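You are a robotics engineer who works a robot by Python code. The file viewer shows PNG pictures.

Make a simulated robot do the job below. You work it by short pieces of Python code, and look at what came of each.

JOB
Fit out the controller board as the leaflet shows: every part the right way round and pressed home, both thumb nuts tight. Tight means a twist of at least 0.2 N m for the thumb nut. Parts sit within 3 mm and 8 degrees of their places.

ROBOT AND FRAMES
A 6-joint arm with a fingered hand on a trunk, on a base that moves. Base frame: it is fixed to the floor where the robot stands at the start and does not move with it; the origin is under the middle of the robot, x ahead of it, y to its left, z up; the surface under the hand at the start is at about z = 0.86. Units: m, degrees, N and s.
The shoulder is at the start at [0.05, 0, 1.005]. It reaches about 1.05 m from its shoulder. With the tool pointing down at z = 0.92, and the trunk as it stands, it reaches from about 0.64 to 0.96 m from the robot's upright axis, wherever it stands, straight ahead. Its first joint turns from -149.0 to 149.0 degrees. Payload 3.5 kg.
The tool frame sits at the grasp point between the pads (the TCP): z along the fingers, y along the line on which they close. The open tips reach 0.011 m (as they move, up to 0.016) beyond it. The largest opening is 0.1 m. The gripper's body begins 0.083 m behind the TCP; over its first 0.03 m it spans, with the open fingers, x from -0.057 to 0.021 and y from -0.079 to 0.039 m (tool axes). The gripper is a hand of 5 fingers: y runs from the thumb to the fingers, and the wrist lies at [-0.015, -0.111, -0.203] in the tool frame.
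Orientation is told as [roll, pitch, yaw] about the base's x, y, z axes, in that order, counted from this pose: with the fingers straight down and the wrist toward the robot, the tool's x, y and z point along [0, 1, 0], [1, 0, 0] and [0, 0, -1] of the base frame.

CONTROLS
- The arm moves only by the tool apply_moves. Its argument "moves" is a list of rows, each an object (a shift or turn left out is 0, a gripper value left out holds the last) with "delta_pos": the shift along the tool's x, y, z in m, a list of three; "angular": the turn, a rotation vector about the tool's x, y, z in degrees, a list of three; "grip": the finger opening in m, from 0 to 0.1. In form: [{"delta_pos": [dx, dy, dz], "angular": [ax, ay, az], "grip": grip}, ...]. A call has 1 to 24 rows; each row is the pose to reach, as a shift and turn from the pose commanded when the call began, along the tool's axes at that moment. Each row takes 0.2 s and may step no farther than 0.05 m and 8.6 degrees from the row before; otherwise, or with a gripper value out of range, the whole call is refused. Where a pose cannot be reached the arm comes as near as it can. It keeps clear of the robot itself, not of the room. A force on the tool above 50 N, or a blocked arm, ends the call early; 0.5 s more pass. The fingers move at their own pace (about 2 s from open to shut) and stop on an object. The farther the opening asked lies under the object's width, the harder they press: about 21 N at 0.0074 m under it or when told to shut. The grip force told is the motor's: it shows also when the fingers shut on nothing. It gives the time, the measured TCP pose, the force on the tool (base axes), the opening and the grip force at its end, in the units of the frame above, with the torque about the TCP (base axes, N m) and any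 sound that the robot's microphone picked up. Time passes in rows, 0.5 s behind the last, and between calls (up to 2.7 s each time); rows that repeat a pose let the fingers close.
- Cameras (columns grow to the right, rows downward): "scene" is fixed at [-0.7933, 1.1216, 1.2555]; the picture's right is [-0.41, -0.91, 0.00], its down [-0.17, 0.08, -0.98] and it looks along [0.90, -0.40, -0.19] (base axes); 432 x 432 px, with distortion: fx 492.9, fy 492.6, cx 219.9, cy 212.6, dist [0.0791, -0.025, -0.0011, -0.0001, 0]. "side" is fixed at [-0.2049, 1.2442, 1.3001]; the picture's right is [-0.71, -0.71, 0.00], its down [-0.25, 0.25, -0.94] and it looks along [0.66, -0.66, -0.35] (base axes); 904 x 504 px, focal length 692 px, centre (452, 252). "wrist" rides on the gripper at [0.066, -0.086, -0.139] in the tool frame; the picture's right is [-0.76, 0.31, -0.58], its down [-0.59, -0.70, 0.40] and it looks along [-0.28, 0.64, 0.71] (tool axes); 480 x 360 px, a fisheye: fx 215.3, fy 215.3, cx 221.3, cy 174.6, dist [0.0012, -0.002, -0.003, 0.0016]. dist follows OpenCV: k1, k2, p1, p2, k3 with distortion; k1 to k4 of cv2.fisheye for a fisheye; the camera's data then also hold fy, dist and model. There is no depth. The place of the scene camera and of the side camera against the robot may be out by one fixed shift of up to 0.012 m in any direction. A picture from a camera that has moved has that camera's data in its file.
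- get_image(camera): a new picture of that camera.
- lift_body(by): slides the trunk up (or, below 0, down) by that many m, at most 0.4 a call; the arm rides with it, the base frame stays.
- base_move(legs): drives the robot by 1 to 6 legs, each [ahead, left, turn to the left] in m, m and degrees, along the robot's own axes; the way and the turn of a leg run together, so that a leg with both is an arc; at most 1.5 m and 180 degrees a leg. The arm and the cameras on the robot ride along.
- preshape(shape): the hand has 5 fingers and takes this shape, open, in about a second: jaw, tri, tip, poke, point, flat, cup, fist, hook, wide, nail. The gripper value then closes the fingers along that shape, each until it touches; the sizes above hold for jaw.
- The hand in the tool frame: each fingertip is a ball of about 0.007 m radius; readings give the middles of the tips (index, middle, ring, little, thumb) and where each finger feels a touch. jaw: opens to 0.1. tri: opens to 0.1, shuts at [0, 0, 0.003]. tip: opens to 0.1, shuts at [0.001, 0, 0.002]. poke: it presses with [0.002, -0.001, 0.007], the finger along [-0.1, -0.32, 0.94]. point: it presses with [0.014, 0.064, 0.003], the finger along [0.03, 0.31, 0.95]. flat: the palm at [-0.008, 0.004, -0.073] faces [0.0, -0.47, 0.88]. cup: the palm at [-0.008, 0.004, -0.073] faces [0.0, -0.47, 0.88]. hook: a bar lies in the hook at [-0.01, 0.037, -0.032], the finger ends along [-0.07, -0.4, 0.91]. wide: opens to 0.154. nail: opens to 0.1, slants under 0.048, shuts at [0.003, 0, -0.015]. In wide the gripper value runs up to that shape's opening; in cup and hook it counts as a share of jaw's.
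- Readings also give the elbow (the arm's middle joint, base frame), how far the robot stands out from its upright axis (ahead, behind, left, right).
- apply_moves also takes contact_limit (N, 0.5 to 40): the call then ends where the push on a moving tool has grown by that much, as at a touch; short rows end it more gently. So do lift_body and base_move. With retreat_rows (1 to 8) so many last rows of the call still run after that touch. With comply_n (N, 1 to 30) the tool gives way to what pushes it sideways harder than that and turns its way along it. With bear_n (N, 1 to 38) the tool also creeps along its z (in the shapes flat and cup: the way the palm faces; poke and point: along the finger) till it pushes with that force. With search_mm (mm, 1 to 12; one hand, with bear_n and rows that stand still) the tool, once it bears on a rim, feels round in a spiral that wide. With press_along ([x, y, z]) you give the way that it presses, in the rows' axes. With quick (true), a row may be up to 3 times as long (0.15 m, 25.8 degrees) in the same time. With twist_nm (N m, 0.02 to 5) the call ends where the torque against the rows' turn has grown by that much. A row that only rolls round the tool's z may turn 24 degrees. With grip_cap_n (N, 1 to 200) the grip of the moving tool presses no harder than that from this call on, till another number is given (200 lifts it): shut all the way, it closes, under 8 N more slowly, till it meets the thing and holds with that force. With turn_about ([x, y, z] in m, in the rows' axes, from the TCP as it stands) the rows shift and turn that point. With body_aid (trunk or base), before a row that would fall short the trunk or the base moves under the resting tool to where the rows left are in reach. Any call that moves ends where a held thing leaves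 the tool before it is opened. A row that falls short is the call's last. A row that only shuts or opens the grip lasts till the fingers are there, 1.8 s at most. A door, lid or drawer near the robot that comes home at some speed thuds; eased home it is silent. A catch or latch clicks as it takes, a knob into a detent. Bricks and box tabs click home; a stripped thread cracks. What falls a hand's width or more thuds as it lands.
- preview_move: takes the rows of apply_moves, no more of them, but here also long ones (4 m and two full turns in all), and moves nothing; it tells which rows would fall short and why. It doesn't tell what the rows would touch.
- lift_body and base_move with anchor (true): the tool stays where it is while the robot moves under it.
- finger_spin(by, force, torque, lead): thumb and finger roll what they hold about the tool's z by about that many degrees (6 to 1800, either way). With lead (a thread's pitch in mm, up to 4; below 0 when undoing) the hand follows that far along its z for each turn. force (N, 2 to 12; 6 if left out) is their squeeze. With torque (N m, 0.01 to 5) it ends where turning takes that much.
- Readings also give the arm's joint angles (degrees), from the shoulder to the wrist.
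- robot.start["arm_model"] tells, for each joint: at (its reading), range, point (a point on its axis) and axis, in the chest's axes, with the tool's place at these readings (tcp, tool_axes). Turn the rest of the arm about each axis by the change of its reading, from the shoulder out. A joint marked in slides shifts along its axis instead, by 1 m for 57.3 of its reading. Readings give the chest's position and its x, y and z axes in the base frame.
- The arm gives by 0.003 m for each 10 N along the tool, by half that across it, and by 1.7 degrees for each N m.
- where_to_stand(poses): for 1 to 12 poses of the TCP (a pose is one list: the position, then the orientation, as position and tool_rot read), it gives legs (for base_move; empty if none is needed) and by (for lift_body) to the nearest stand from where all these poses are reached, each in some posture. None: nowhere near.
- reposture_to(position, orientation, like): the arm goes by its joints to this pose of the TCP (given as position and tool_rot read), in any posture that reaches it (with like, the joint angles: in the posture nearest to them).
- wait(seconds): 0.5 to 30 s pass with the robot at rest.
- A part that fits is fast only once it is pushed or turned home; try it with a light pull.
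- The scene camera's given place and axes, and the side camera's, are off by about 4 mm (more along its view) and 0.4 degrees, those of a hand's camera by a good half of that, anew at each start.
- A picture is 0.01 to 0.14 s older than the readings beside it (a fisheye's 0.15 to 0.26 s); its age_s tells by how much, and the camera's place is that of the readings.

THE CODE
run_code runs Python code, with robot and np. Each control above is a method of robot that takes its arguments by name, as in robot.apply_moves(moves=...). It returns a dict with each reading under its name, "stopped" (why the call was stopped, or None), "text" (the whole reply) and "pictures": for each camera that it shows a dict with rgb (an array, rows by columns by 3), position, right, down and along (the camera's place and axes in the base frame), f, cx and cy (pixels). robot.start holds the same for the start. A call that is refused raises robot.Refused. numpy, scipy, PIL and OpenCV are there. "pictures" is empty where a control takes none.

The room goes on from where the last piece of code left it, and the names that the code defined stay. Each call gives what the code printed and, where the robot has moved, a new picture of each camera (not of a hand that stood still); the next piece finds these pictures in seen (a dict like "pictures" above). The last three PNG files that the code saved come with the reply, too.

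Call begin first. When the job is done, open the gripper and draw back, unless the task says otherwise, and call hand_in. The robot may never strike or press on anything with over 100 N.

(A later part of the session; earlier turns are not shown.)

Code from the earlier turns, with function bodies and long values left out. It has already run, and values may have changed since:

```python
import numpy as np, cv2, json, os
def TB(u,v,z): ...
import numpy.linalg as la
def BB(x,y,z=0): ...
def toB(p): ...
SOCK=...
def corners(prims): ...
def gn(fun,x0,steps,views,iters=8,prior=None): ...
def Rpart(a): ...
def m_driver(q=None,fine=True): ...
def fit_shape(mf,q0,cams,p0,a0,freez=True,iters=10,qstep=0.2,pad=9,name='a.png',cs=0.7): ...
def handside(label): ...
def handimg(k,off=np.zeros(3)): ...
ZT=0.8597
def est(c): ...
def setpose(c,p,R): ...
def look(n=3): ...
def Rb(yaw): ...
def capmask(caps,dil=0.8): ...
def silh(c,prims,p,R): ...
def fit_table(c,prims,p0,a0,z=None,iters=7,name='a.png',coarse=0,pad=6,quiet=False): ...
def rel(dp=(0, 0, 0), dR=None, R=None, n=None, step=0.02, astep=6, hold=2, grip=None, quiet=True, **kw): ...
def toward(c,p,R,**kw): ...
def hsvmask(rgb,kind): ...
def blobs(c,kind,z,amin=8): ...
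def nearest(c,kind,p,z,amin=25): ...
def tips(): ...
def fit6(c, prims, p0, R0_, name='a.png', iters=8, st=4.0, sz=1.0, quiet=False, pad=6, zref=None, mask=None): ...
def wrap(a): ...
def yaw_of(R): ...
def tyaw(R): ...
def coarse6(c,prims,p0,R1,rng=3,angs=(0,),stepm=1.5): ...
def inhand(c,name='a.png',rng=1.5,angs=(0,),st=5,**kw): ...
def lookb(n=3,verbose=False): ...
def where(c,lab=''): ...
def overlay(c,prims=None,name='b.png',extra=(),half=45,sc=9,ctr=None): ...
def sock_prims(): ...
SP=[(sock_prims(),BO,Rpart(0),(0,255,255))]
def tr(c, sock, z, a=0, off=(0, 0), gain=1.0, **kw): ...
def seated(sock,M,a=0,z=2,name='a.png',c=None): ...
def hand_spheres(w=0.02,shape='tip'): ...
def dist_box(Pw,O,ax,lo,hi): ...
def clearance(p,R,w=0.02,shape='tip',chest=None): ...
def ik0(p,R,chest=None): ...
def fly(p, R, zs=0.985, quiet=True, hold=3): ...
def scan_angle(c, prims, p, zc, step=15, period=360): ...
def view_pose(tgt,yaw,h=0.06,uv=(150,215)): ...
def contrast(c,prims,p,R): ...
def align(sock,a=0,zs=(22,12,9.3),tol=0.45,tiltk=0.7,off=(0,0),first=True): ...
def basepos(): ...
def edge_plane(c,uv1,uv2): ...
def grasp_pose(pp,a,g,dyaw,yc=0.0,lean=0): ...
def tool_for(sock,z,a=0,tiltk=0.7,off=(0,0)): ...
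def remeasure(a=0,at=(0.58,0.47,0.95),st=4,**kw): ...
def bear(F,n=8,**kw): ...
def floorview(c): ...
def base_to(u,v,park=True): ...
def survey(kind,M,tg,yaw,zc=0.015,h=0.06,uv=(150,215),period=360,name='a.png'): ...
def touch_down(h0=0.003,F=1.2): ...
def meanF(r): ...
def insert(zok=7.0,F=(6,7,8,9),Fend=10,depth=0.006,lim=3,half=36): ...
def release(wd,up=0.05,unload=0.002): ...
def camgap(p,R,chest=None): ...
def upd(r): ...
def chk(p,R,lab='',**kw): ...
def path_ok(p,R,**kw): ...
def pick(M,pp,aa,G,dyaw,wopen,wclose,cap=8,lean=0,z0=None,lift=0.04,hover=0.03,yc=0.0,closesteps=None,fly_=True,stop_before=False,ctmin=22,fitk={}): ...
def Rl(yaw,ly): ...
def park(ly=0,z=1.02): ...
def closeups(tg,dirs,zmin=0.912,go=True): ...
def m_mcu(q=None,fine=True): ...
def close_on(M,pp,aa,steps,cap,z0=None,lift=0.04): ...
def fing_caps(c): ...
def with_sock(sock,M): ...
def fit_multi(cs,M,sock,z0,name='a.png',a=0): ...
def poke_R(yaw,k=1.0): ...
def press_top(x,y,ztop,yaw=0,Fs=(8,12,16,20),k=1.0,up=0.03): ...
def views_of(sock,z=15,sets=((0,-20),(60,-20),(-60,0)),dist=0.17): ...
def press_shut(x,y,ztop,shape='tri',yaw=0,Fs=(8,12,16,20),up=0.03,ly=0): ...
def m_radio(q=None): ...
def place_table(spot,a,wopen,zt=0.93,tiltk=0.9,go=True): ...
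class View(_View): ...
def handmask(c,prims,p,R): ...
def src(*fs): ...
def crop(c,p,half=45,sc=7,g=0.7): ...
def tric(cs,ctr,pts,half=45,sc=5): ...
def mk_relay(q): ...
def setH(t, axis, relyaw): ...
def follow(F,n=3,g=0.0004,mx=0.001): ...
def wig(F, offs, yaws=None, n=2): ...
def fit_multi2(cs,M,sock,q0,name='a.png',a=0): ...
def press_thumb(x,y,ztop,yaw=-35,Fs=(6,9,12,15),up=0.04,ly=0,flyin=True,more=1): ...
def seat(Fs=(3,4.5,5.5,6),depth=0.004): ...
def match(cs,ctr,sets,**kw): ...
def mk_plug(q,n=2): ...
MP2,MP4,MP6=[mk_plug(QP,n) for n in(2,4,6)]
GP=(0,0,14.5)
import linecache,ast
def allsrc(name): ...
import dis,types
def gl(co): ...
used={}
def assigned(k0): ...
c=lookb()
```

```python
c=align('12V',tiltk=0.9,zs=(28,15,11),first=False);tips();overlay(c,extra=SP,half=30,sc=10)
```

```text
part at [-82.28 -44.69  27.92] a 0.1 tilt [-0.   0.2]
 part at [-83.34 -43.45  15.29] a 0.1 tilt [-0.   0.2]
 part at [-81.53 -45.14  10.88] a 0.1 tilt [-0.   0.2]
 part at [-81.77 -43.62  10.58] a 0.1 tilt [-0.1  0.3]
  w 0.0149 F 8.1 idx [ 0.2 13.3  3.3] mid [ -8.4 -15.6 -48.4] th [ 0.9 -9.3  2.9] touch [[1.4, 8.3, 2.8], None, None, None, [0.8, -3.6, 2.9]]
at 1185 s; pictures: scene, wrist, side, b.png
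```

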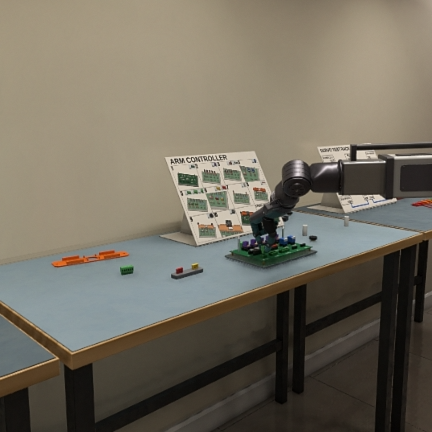

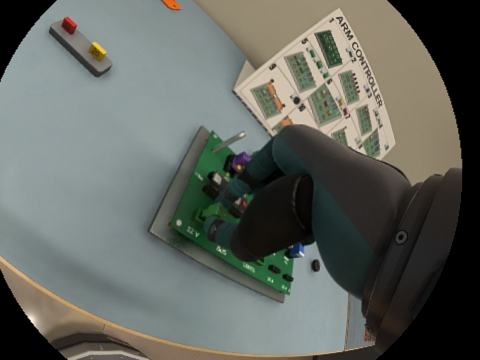

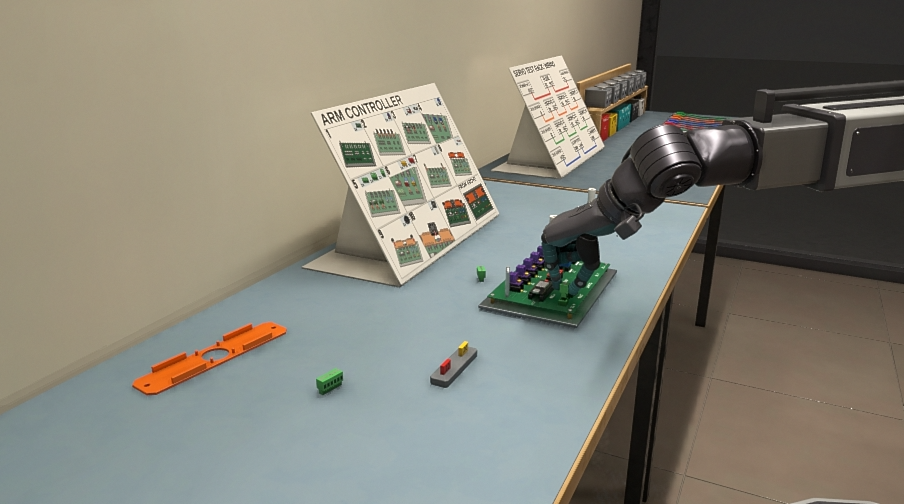

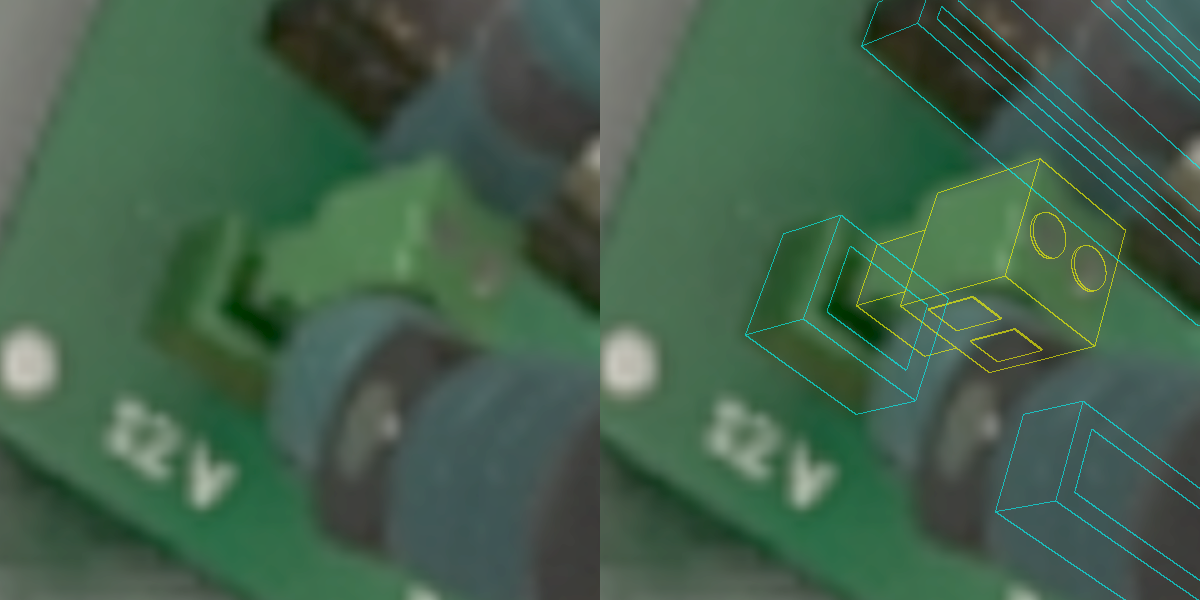

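```python
snap=seat(depth=0.006);print(snap);tips();c=lookb(6);overlay(c,extra=SP,half=30,sc=10)
```

```text
touch part at [-81.39 -44.05   6.13] a 0.1 tilt [-0.   0.2]
F 3 part at [-81.33 -43.97   4.72] a 0.0 tilt [0.  0.3]
    force [ 0.7 -0.   2.4]
F 4.5 part at [-81.24 -43.5    3.7 ] a 0.1 tilt [-0.   0.2]
    force [ 0.9 -1.2  5. ]
   HEARD at 1195.5 ['heard: snap']
F 5.5 part at [-81.09 -43.37  -1.67] a 0.1 tilt [0.  0.1]
True
  w 0.0095 F 7.9 idx [ 0.2 13.3  3.3] mid [ -8.4 -15.6 -48.4] th [-0.2 -9.1  2.4] touch [[1.2, 9.5, 2.7], None, None, None, [0.9, -3.3, 1.8]]
at 1196 s; pictures: scene, wrist, side, b.png
```

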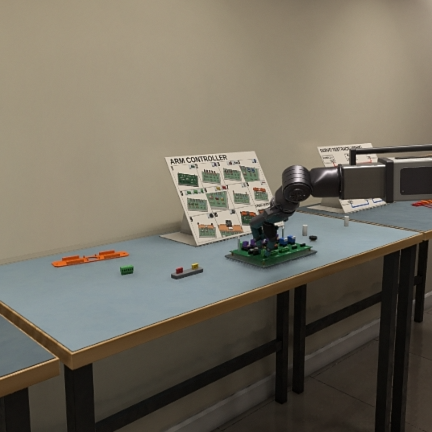

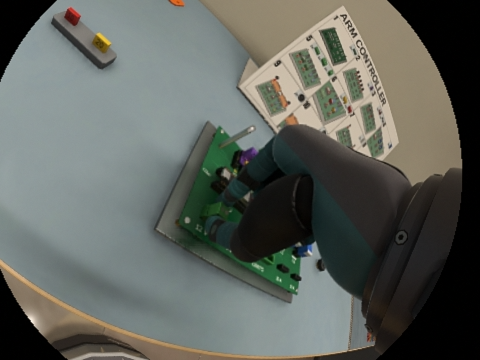

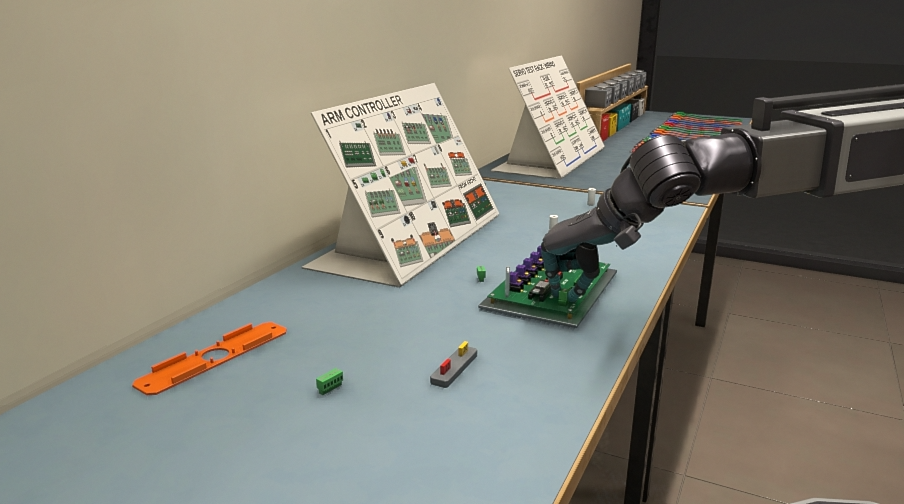

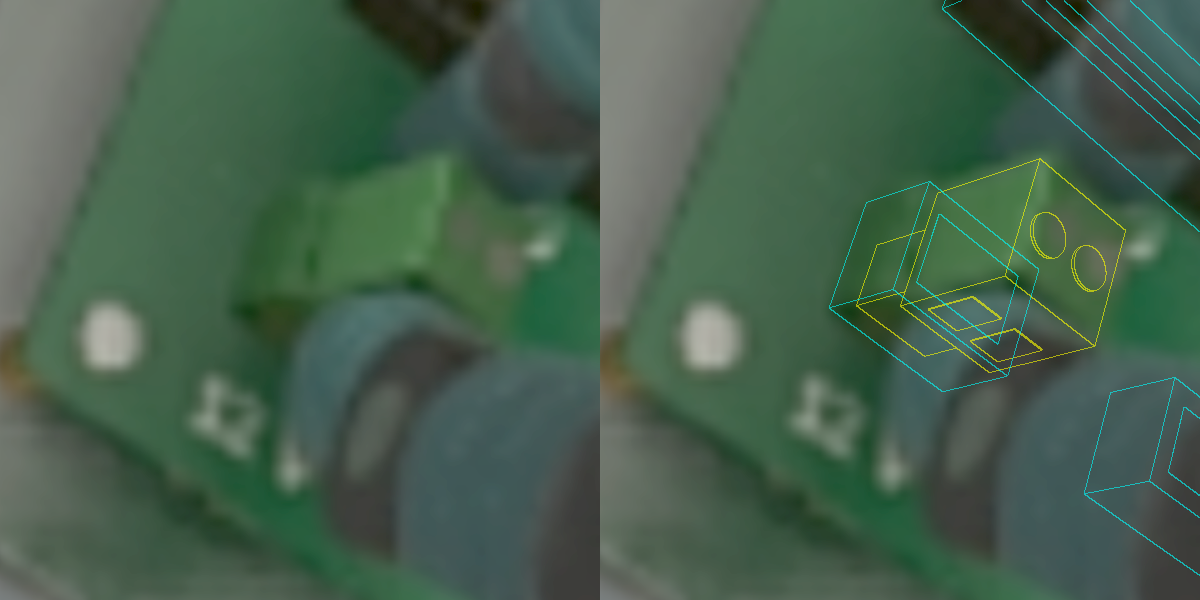

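```python
release(0.022,up=0.06)
cs=views_of('12V',sets=((-40,-10),(20,-20),(70,-10)));q=fit_multi2(cs,MP2,'12V',[0,0,0.3,0,0,0],name='b.png')
pP4,aP4=survey('green',MP4,TB(0.625,0.285,ZT+0.01),10,h=0.10,zc=0.012)
```

```text
w 0.0223 F 0.1 idx [-0.4 17.9  3.5] mid [ -9.6 -11.8 -32.8] th [  0.2 -18.2   1.6] touch None
12V offset [0.36 0.52] z 0.95 rot [ 1.6 -1.3 -0.6] rms 4.2 sd [0.07 0.08 0.05 0.24 0.2  0.24]
 tcp [0.627 0.249 0.96 ] yaw 10 q [-20.  93.   0.   9.  -6. -57.  10.] margin 45 {'leaf': 0.105, 'wall': 0.279, 'stud': 0.0785} camgap 0.11
[0.6226 0.287  0.8717] 0.0031347083960708874
scan [(np.float64(6.6), 30), (np.float64(6.9), -150), (np.float64(11.2), 45), (np.float64(11.3), -135), (np.float64(12.6), 15)]
fit [0.6224 0.2869 0.8597] a 31.7 rms 5.0 sd [0.05 0.04 0.33] in tool mm [ 36.7   2.5 101.1]
at 1218 s; pictures: scene, wrist, side, b.png, a.png
```

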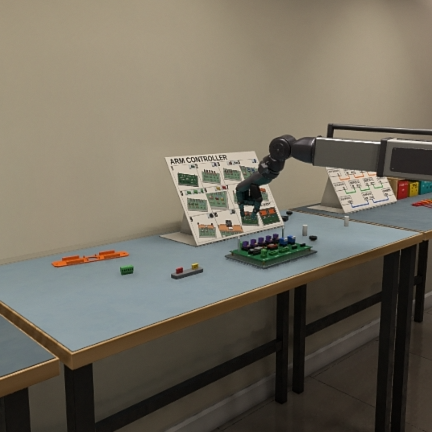

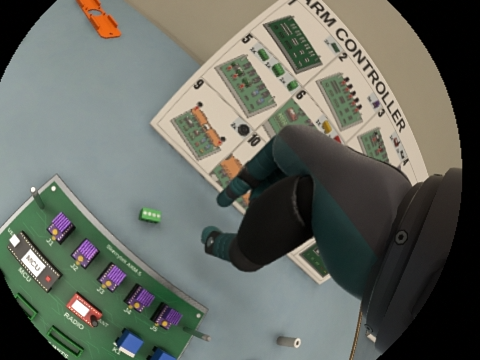

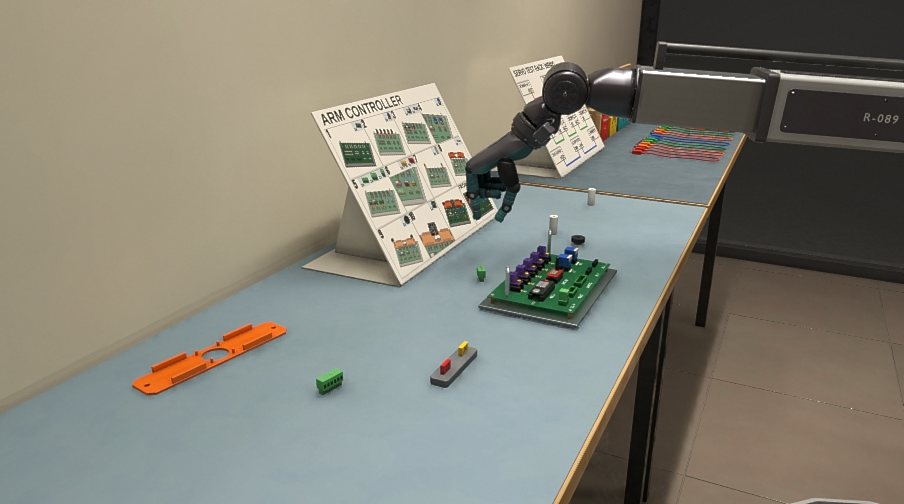

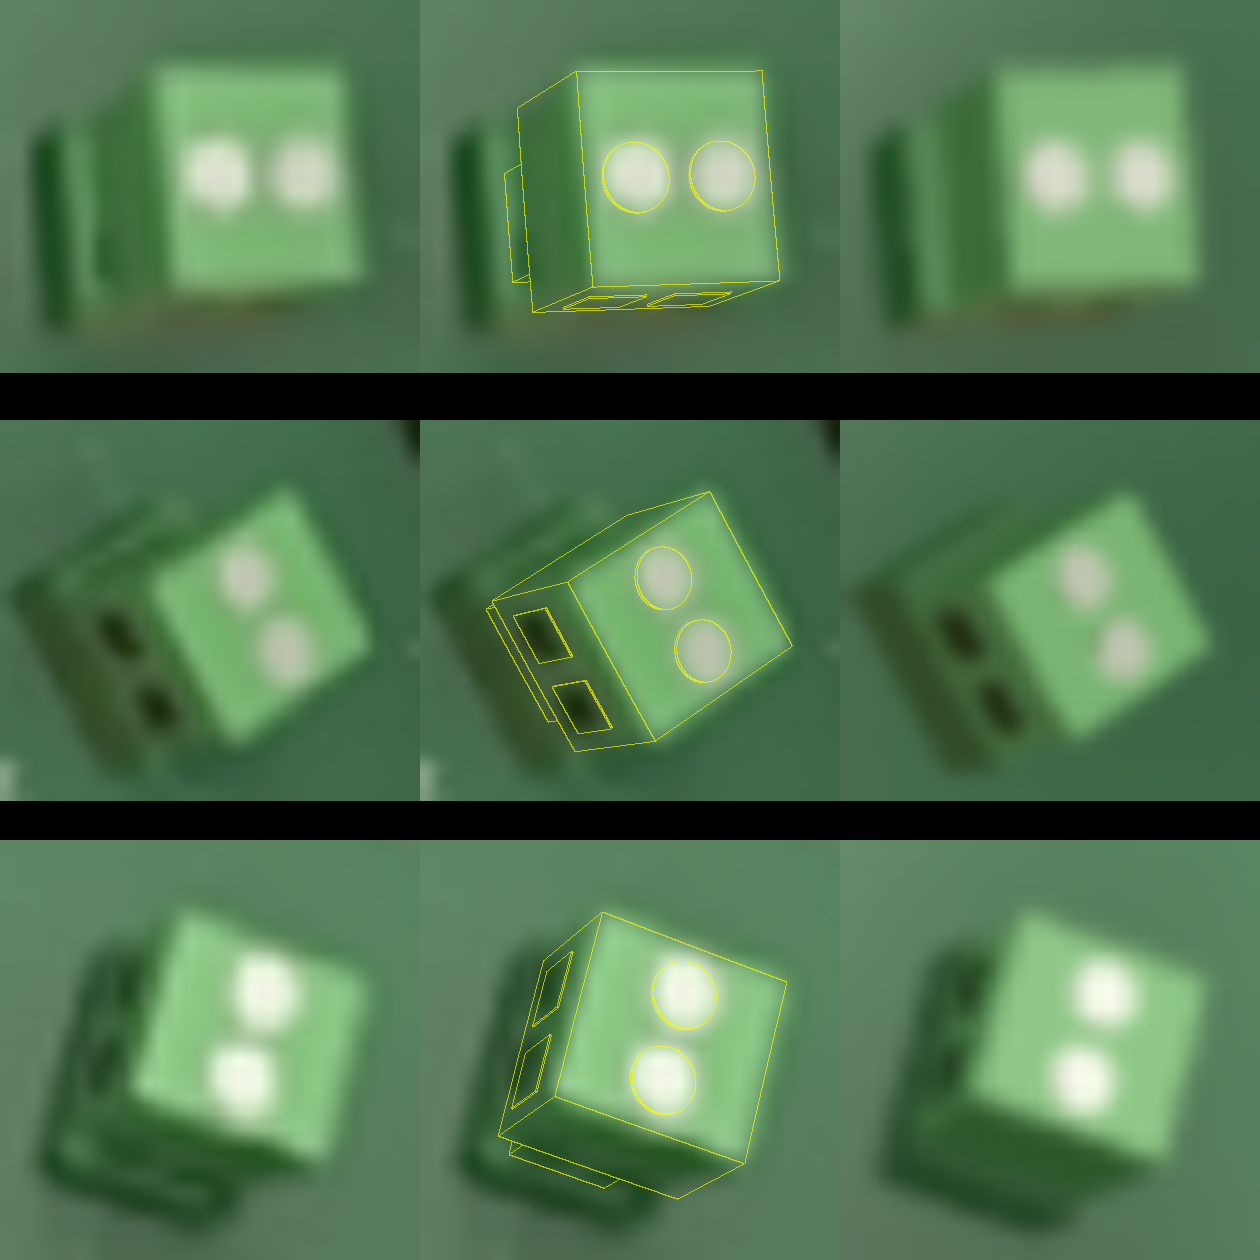

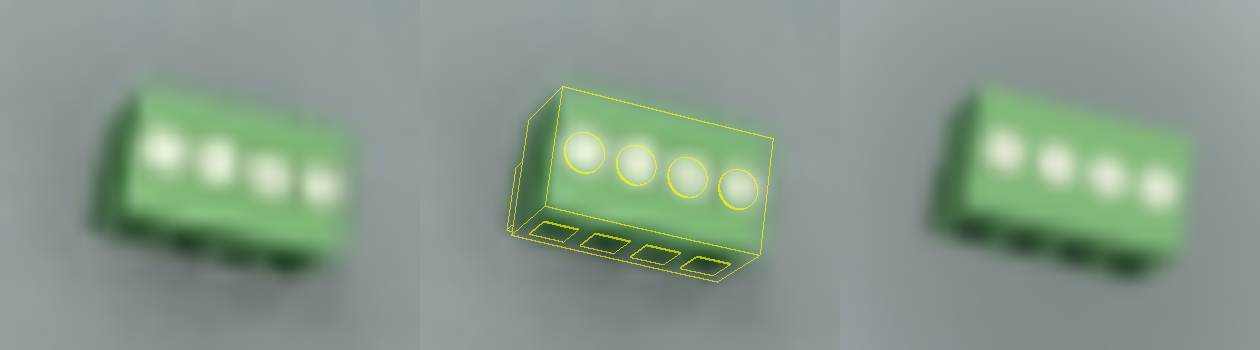

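```python
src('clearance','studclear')
pg,Rg=grasp_pose(pP4,aP4,GP,0,lean=(0,-10));chk(pg,Rg,'pick',shape='tip',w=0.025)
print('plug in board frame',toB(pP4).round(0))
```

```text
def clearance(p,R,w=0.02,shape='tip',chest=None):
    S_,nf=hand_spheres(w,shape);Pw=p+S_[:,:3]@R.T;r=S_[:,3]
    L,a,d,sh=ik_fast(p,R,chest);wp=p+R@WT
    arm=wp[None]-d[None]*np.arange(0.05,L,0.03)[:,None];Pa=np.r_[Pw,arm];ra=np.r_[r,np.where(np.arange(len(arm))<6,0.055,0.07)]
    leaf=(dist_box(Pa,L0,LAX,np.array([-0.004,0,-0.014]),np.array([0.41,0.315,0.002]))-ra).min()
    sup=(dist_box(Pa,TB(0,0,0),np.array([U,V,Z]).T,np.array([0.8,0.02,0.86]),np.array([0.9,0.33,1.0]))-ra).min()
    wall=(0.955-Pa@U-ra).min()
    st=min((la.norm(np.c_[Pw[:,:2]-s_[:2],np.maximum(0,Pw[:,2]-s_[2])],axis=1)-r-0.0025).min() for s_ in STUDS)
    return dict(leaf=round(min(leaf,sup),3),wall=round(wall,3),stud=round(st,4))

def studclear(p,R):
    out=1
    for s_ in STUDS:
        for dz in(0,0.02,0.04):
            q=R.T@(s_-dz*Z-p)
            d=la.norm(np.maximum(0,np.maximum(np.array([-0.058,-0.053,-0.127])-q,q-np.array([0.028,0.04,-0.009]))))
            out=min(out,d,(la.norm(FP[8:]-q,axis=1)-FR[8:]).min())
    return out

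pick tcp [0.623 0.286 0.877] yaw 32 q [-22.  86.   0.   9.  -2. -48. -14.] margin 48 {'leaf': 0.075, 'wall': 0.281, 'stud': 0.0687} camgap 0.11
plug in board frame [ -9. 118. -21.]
at 1218 s; pictures: none, as the robot has not moved
```

```python
pp,aa=pick(MP4,pP4,aP4,GP,0,0.024,0.004,cap=8,lean=(0,-10),stop_before=True);tips()
```

```text
hover 0 [0.6214 0.2856 0.8597] 32.5 contrast 59
 hover 1 [0.6224 0.286  0.8597] 31.6 contrast 55
 hover 2 [0.6224 0.2855 0.8597] 32.4 contrast 61
  err [-0.2  1.1  0.2] 0.2
 hover 3 [0.622  0.2866 0.8597] 32.5 contrast 56
  err [ 0.1 -0.5 -0.8] 0.3
  w 0.024 F 0.1 idx [ 0.1 19.3  3.9] mid [ -9.6 -11.8 -32.8] th [  0.1 -19.3   2.3] touch None
at 1225 s; pictures: scene, wrist, side, a.png
```

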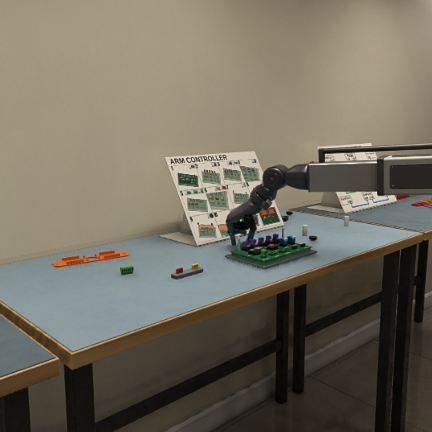

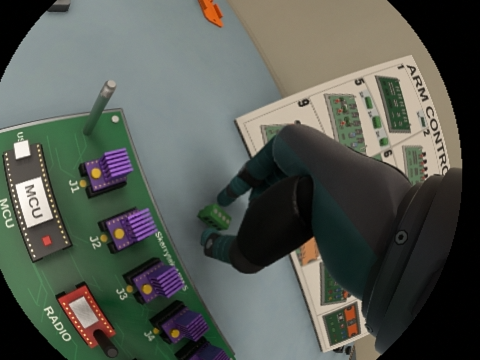

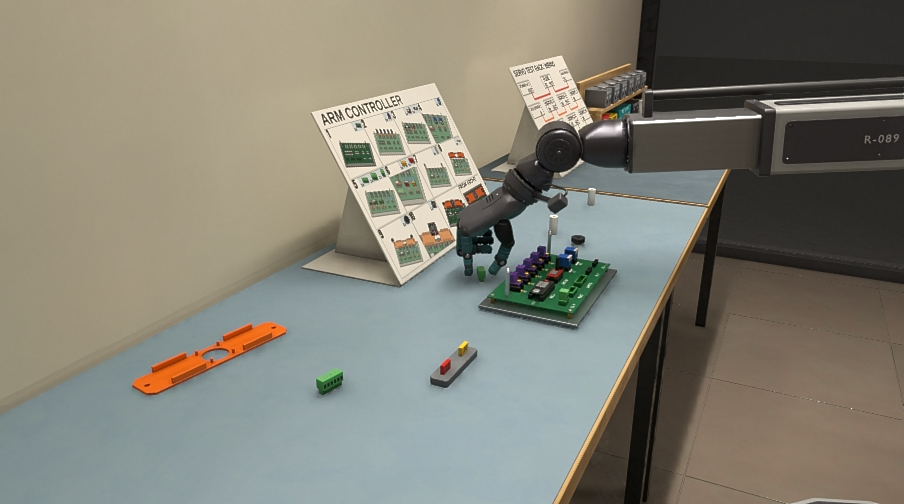

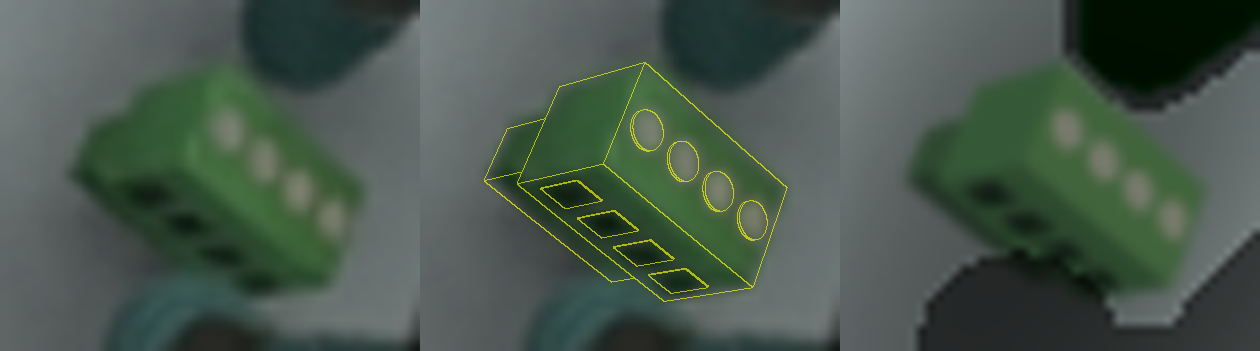

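```python
c=close_on(MP4,pp,aa,[0.013,0.004],8,lift=0.05)
pt,Rt=tool_for('BUS',60,0,0.9);fly(TB(0.44,0.49,0.95),Rt,zs=0.985)
for k in range(2):
    upd(robot.wait(seconds=1));tips();c=look(6);inhand(c,rng=1.5,st=4)
```

```text
w 0.0061 F 7.7 idx [ 2.8 10.4  2.1] mid [ -8.4 -15.8 -49.3] th [ -0.4 -12.3   3.6] touch [[2.0, 5.1, 1.9], None, None, None, [0.7, -7.1, 2.8]]
fit6 in tool [ 3.3 -0.3 17.9] axis in tool deg [-9.2 -0. ] a 36.0 rel yaw -3.8 rms 3.4 sd [0.11 0.05 0.08 0.38 0.45 0.45]
  w 0.0086 F 7.6 idx [ 1.3 10.9  3.4] mid [ -7.2 -15.1 -49.2] th [  0.  -10.8   3.1] touch [[0.9, 6.4, 2.7], None, None, None, [1.4, -6.4, 2.8]]
fit6 in tool [ 4.   1.3 17.8] axis in tool deg [-11.7  -1.4] a 35.1 rel yaw -2.9 rms 3.4 sd [0.1  0.04 0.08 0.28 0.44 0.33]
  w 0.0086 F 8.2 idx [ 1.3 10.9  3.4] mid [ -7.2 -15.1 -49.2] th [  0.  -10.8   3.1] touch [[1.1, 5.7, 3.3], None, None, None, [1.7, -6.1, 2.2]]
fit6 in tool [ 4.   1.2 17.8] axis in tool deg [-12.   -1.6] a 0.1 rel yaw -2.6 rms 3.3 sd [0.09 0.05 0.08 0.34 0.37 0.33]
  w 0.0086 F 7.2 idx [ 1.3 10.9  3.4] mid [ -7.2 -15.1 -49.2] th [  0.  -10.8   3.1] touch [[1.4, 6.0, 3.8], None, None, None, [1.6, -6.2, 2.8]]
fit6 in tool [ 4.   1.2 17.8] axis in tool deg [-12.   -1.6] a 0.1 rel yaw -2.6 rms 3.2 sd [0.09 0.05 0.08 0.34 0.37 0.33]
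at 1239 s; pictures: scene, wrist, side, b.png, c.png, a.png
```

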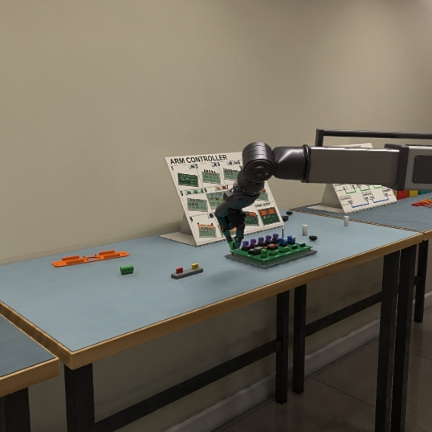

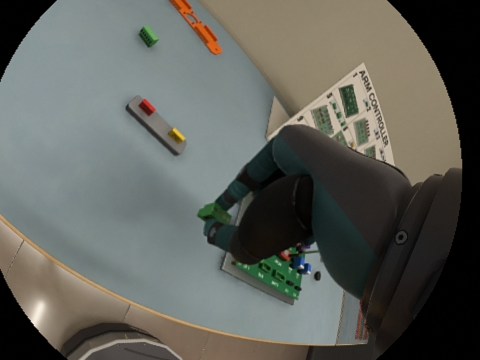

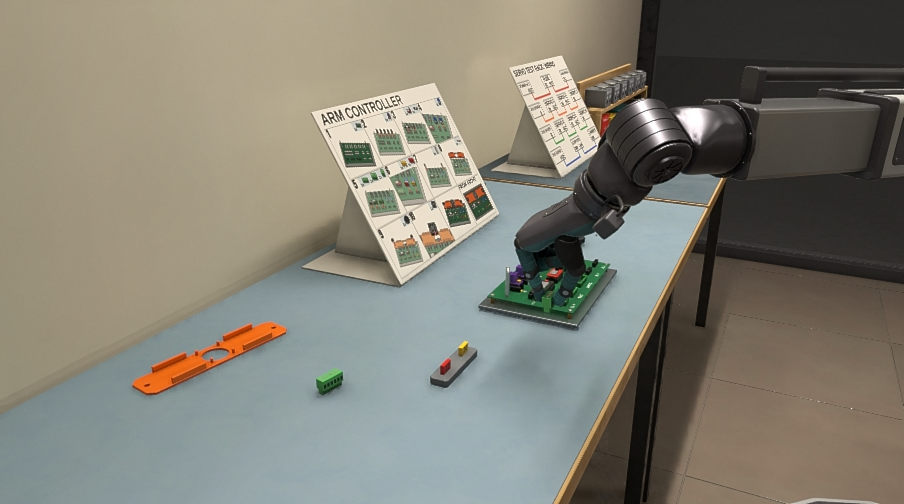

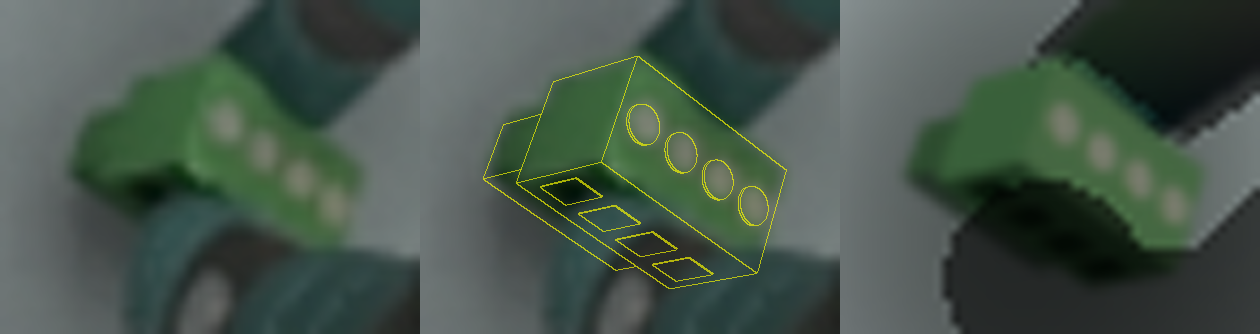

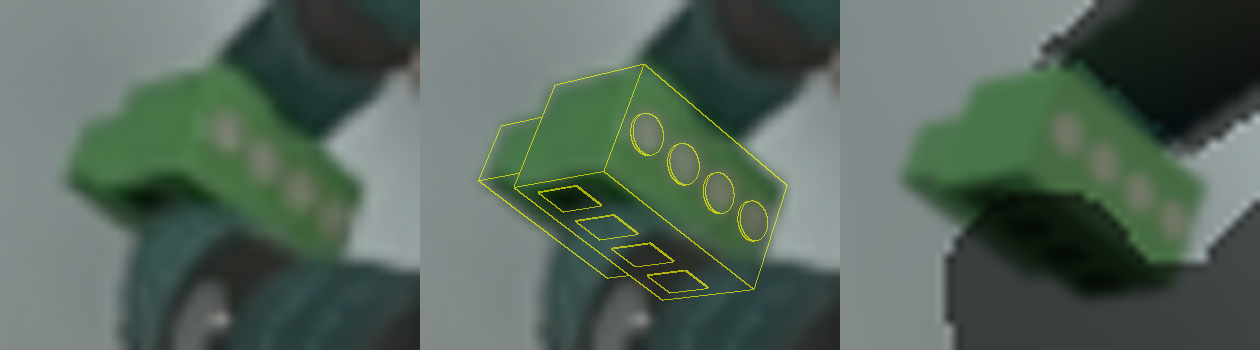

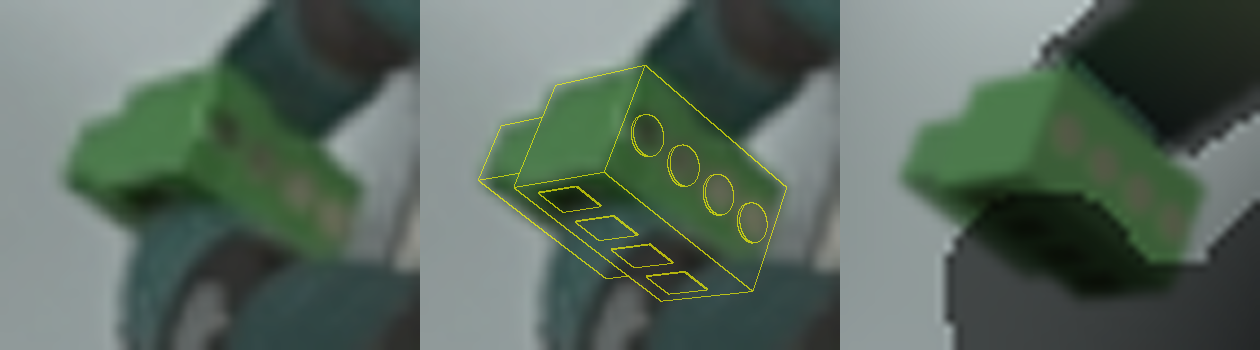

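```python
c=align('BUS',tiltk=0.9,zs=(28,15,11));tips();overlay(c,extra=SP,half=30,sc=10,name='a.png')
q=where(c)
if la.norm(q[:2]-np.array(SOCK['BUS']))<0.8:
    snap=seat(depth=0.006);print(snap);tips();c=lookb(6);overlay(c,extra=SP,half=30,sc=10)
```

```text
part at [-43.8  -44.88  27.19] a -0.1 tilt [-0.2 -0. ]
 part at [-43.91 -44.7   14.76] a -0.1 tilt [ 0.1 -0.4]
 part at [-43.54 -44.11  11.54] a -0.0 tilt [ 0.1 -0.4]
 part at [-44.15 -44.21  11.13] a -0.0 tilt [ 0.2 -0.4]
  w 0.0063 F 7.6 idx [ 1.6 10.   1.2] mid [ -7.2 -15.1 -49.2] th [  0.8 -11.3   2.8] touch [[1.4, 5.2, 1.4], None, None, None, [0.8, -6.4, 3.5]]
 part at [-44.15 -44.21  11.13] a -0.0 tilt [ 0.2 -0.4]
time_s=1247.1 position=[0.3344, 0.451, 0.9049] tool_rot=[-12.0, 1.2, 16.1] wrist_force=[0.5, -0.5, -0.1] ft_torque=[-0.02, -0.02, 0.05] width=0.0177 grasp_force=7.3 joint angles=[-38.9, 88.4, 0.0, 3.8, -32.6, -68.7, 42.7] STOPPED:stopped in row 5: the force on the tool changed by as much as was asked; the commanded pose now lies on the row's line, as far along as the tool got | touch: [[0.0006, 0.0059, 0.001], -, -, -, [0.0012, -0.0061, 0.0016]] | joints allow a turn about the tool's z of: [80.0, -100.0] | stopped in row 5: the force on the tool changed by as much as was asked; the commanded pose now lies on the row's line, as far along as the tool got
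touch part at [-44.08 -44.34   6.91] a -0.1 tilt [ 0.1 -0.4]
F 3 part at [-43.77 -43.89   1.91] a -0.0 tilt [ 0.1 -0.4]
    force [ 0.1 -0.  -0.2]
   HEARD at 1251.9 ['heard: snap']
F 4.5 part at [-43.91 -43.55   0.06] a -0.0 tilt [ 0.2 -0.4]
True
  w 0.0093 F 8.1 idx [ 2.2 10.3  2. ] mid [ -7.2 -15.1 -49.2] th [  0.  -12.4   2.1] touch [[0.9, 5.6, 3.6], None, None, None, [0.2, -5.6, 2.1]]
at 1252 s; pictures: scene, wrist, side, a.png, b.png
```

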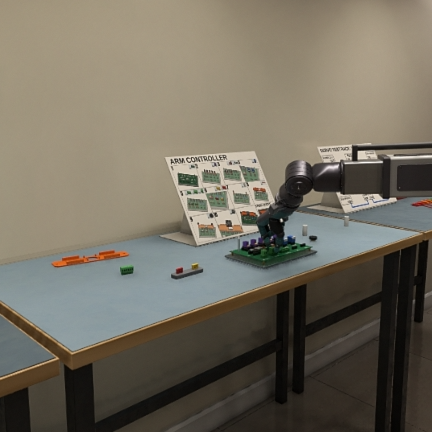

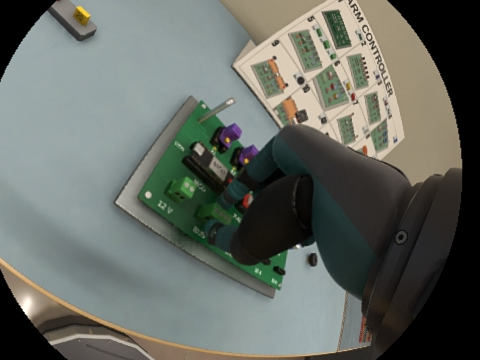

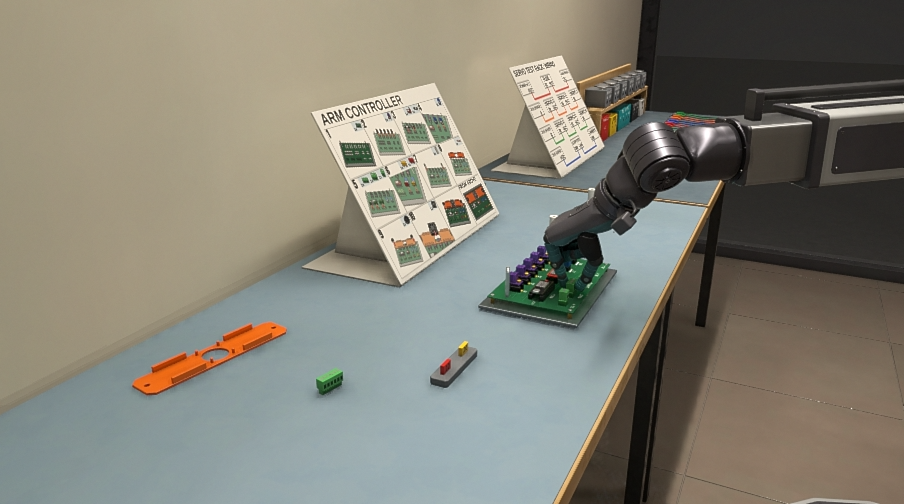

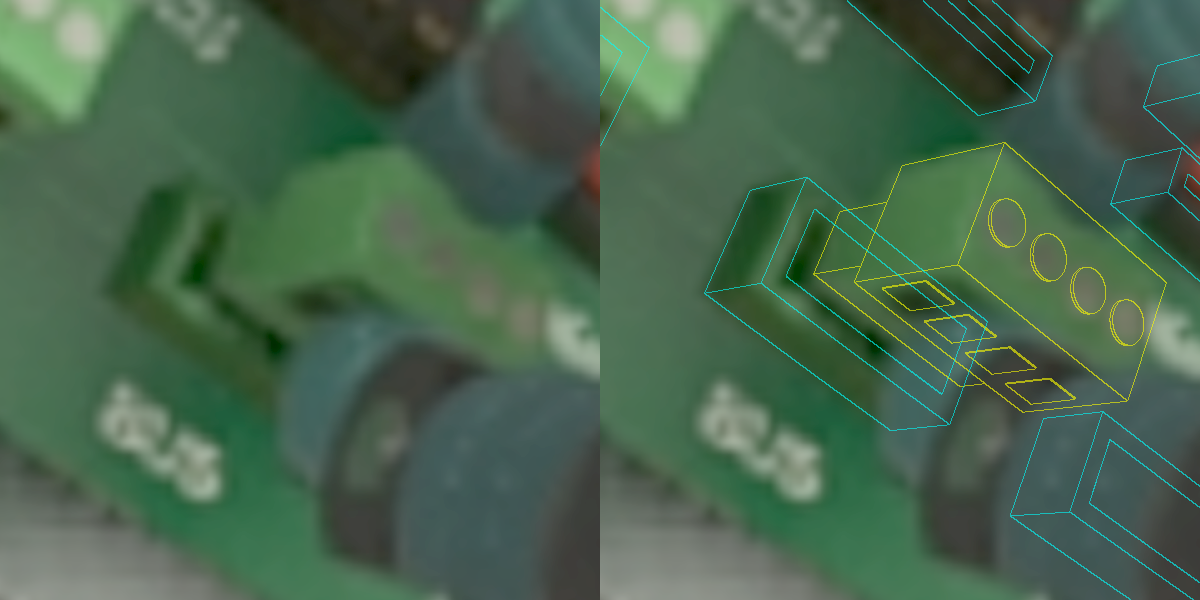

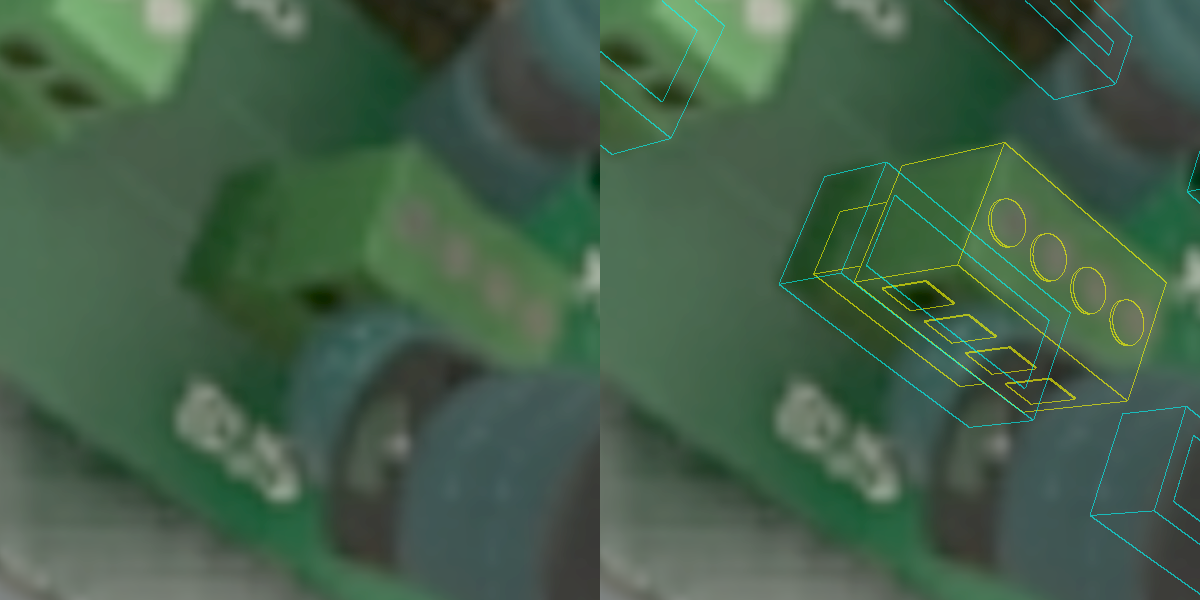

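```python
r=wig(6,[(0,0)],n=6)
release(0.022,up=0.06)
park();base_to(-0.135,0.56,park=False)
pP6,aP6=survey('green',MP6,TB(0.645,0.665,ZT+0.01),0,h=0.07,zc=0.012)
```

```text
w 0.0244 F 0.0 idx [ 1.2 18.2  3.6] mid [ -7.4 -12.1 -33.5] th [  0.3 -19.2   2.8] touch None
base (array([-0.1393,  0.5668]), 17.5) tcp [0.5411 0.5616 1.0196]
 tcp [0.653 0.625 0.93 ] yaw 0 q [ -5.  91.   0.   9.  -3. -54.   5.] margin 47 {'leaf': 0.221, 'wall': 0.259, 'stud': 0.2324} camgap 0.11
[0.6455 0.6696 0.8717] 0.004648590093413015
scan [(np.float64(8.1), -15), (np.float64(8.2), 165), (np.float64(12.1), 0), (np.float64(12.2), -180), (np.float64(13.4), -30)]
fit [0.6445 0.6704 0.8597] a -12.4 rms 4.9 sd [0.05 0.04 0.19] in tool mm [45.  -7.2 70.8]
at 1271 s; pictures: scene, wrist, side, a.png
```

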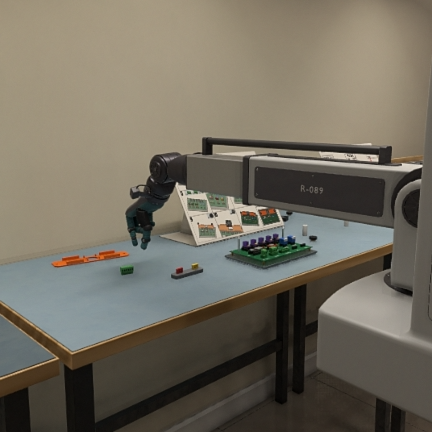

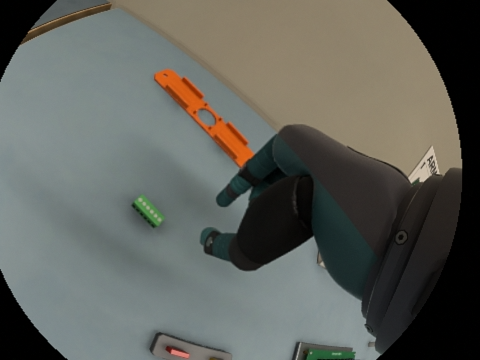

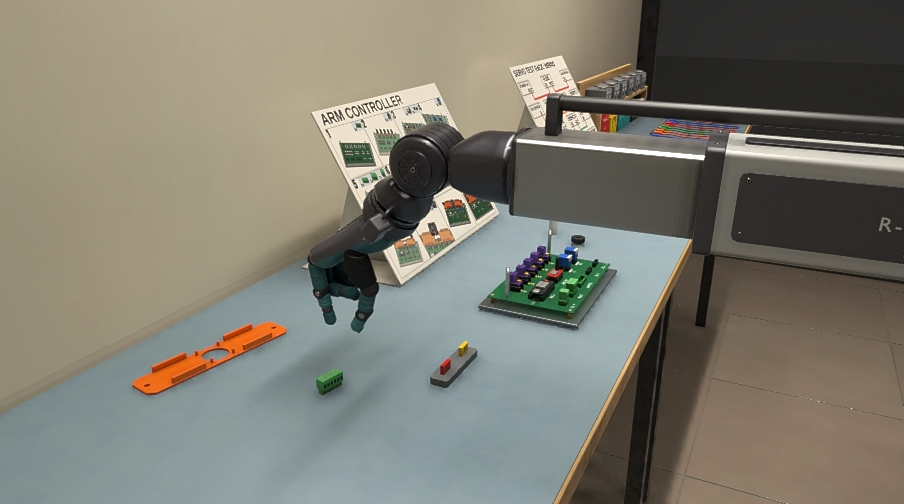

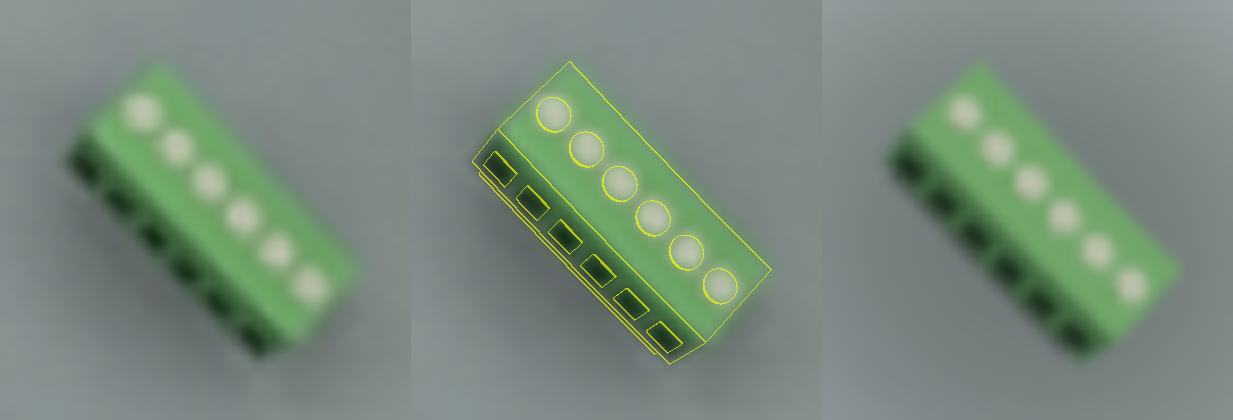

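```python
pg2,Rg2=grasp_pose(BB(*SOCK['LIM'],1),0,GP,0,lean=(0,-10));chk(pg2,Rg2,'place',shape='tip',w=0.025)
pp,aa=pick(MP6,pP6,aP6,GP,0,0.024,0.004,cap=8,lean=(0,-10),stop_before=True);tips()
```

```text
place tcp [0.461 0.275 0.899] yaw 0 q [ 31.  87.   0.   2.  15. -52. -41.] margin 21 {'leaf': 0.231, 'wall': 0.451, 'stud': 0.0736} camgap 0.109
 hover 0 [0.6437 0.6705 0.8597] -12.2 contrast 50
 hover 1 [0.6438 0.671  0.8597] -12.6 contrast 44
 hover 2 [0.6441 0.6698 0.8597] -12.1 contrast 37
  err [ 1.1 -0.1 -1. ] 0.4
 hover 3 [0.644  0.6698 0.8597] -13.2 contrast 36
  err [-0.6 -0.3  0.3] -0.8
  w 0.0249 F 0.0 idx [ 0.  19.6  4.5] mid [ -7.4 -12.1 -33.5] th [  0.5 -20.3   2.8] touch None
at 1279 s; pictures: scene, wrist, side, a.png
```

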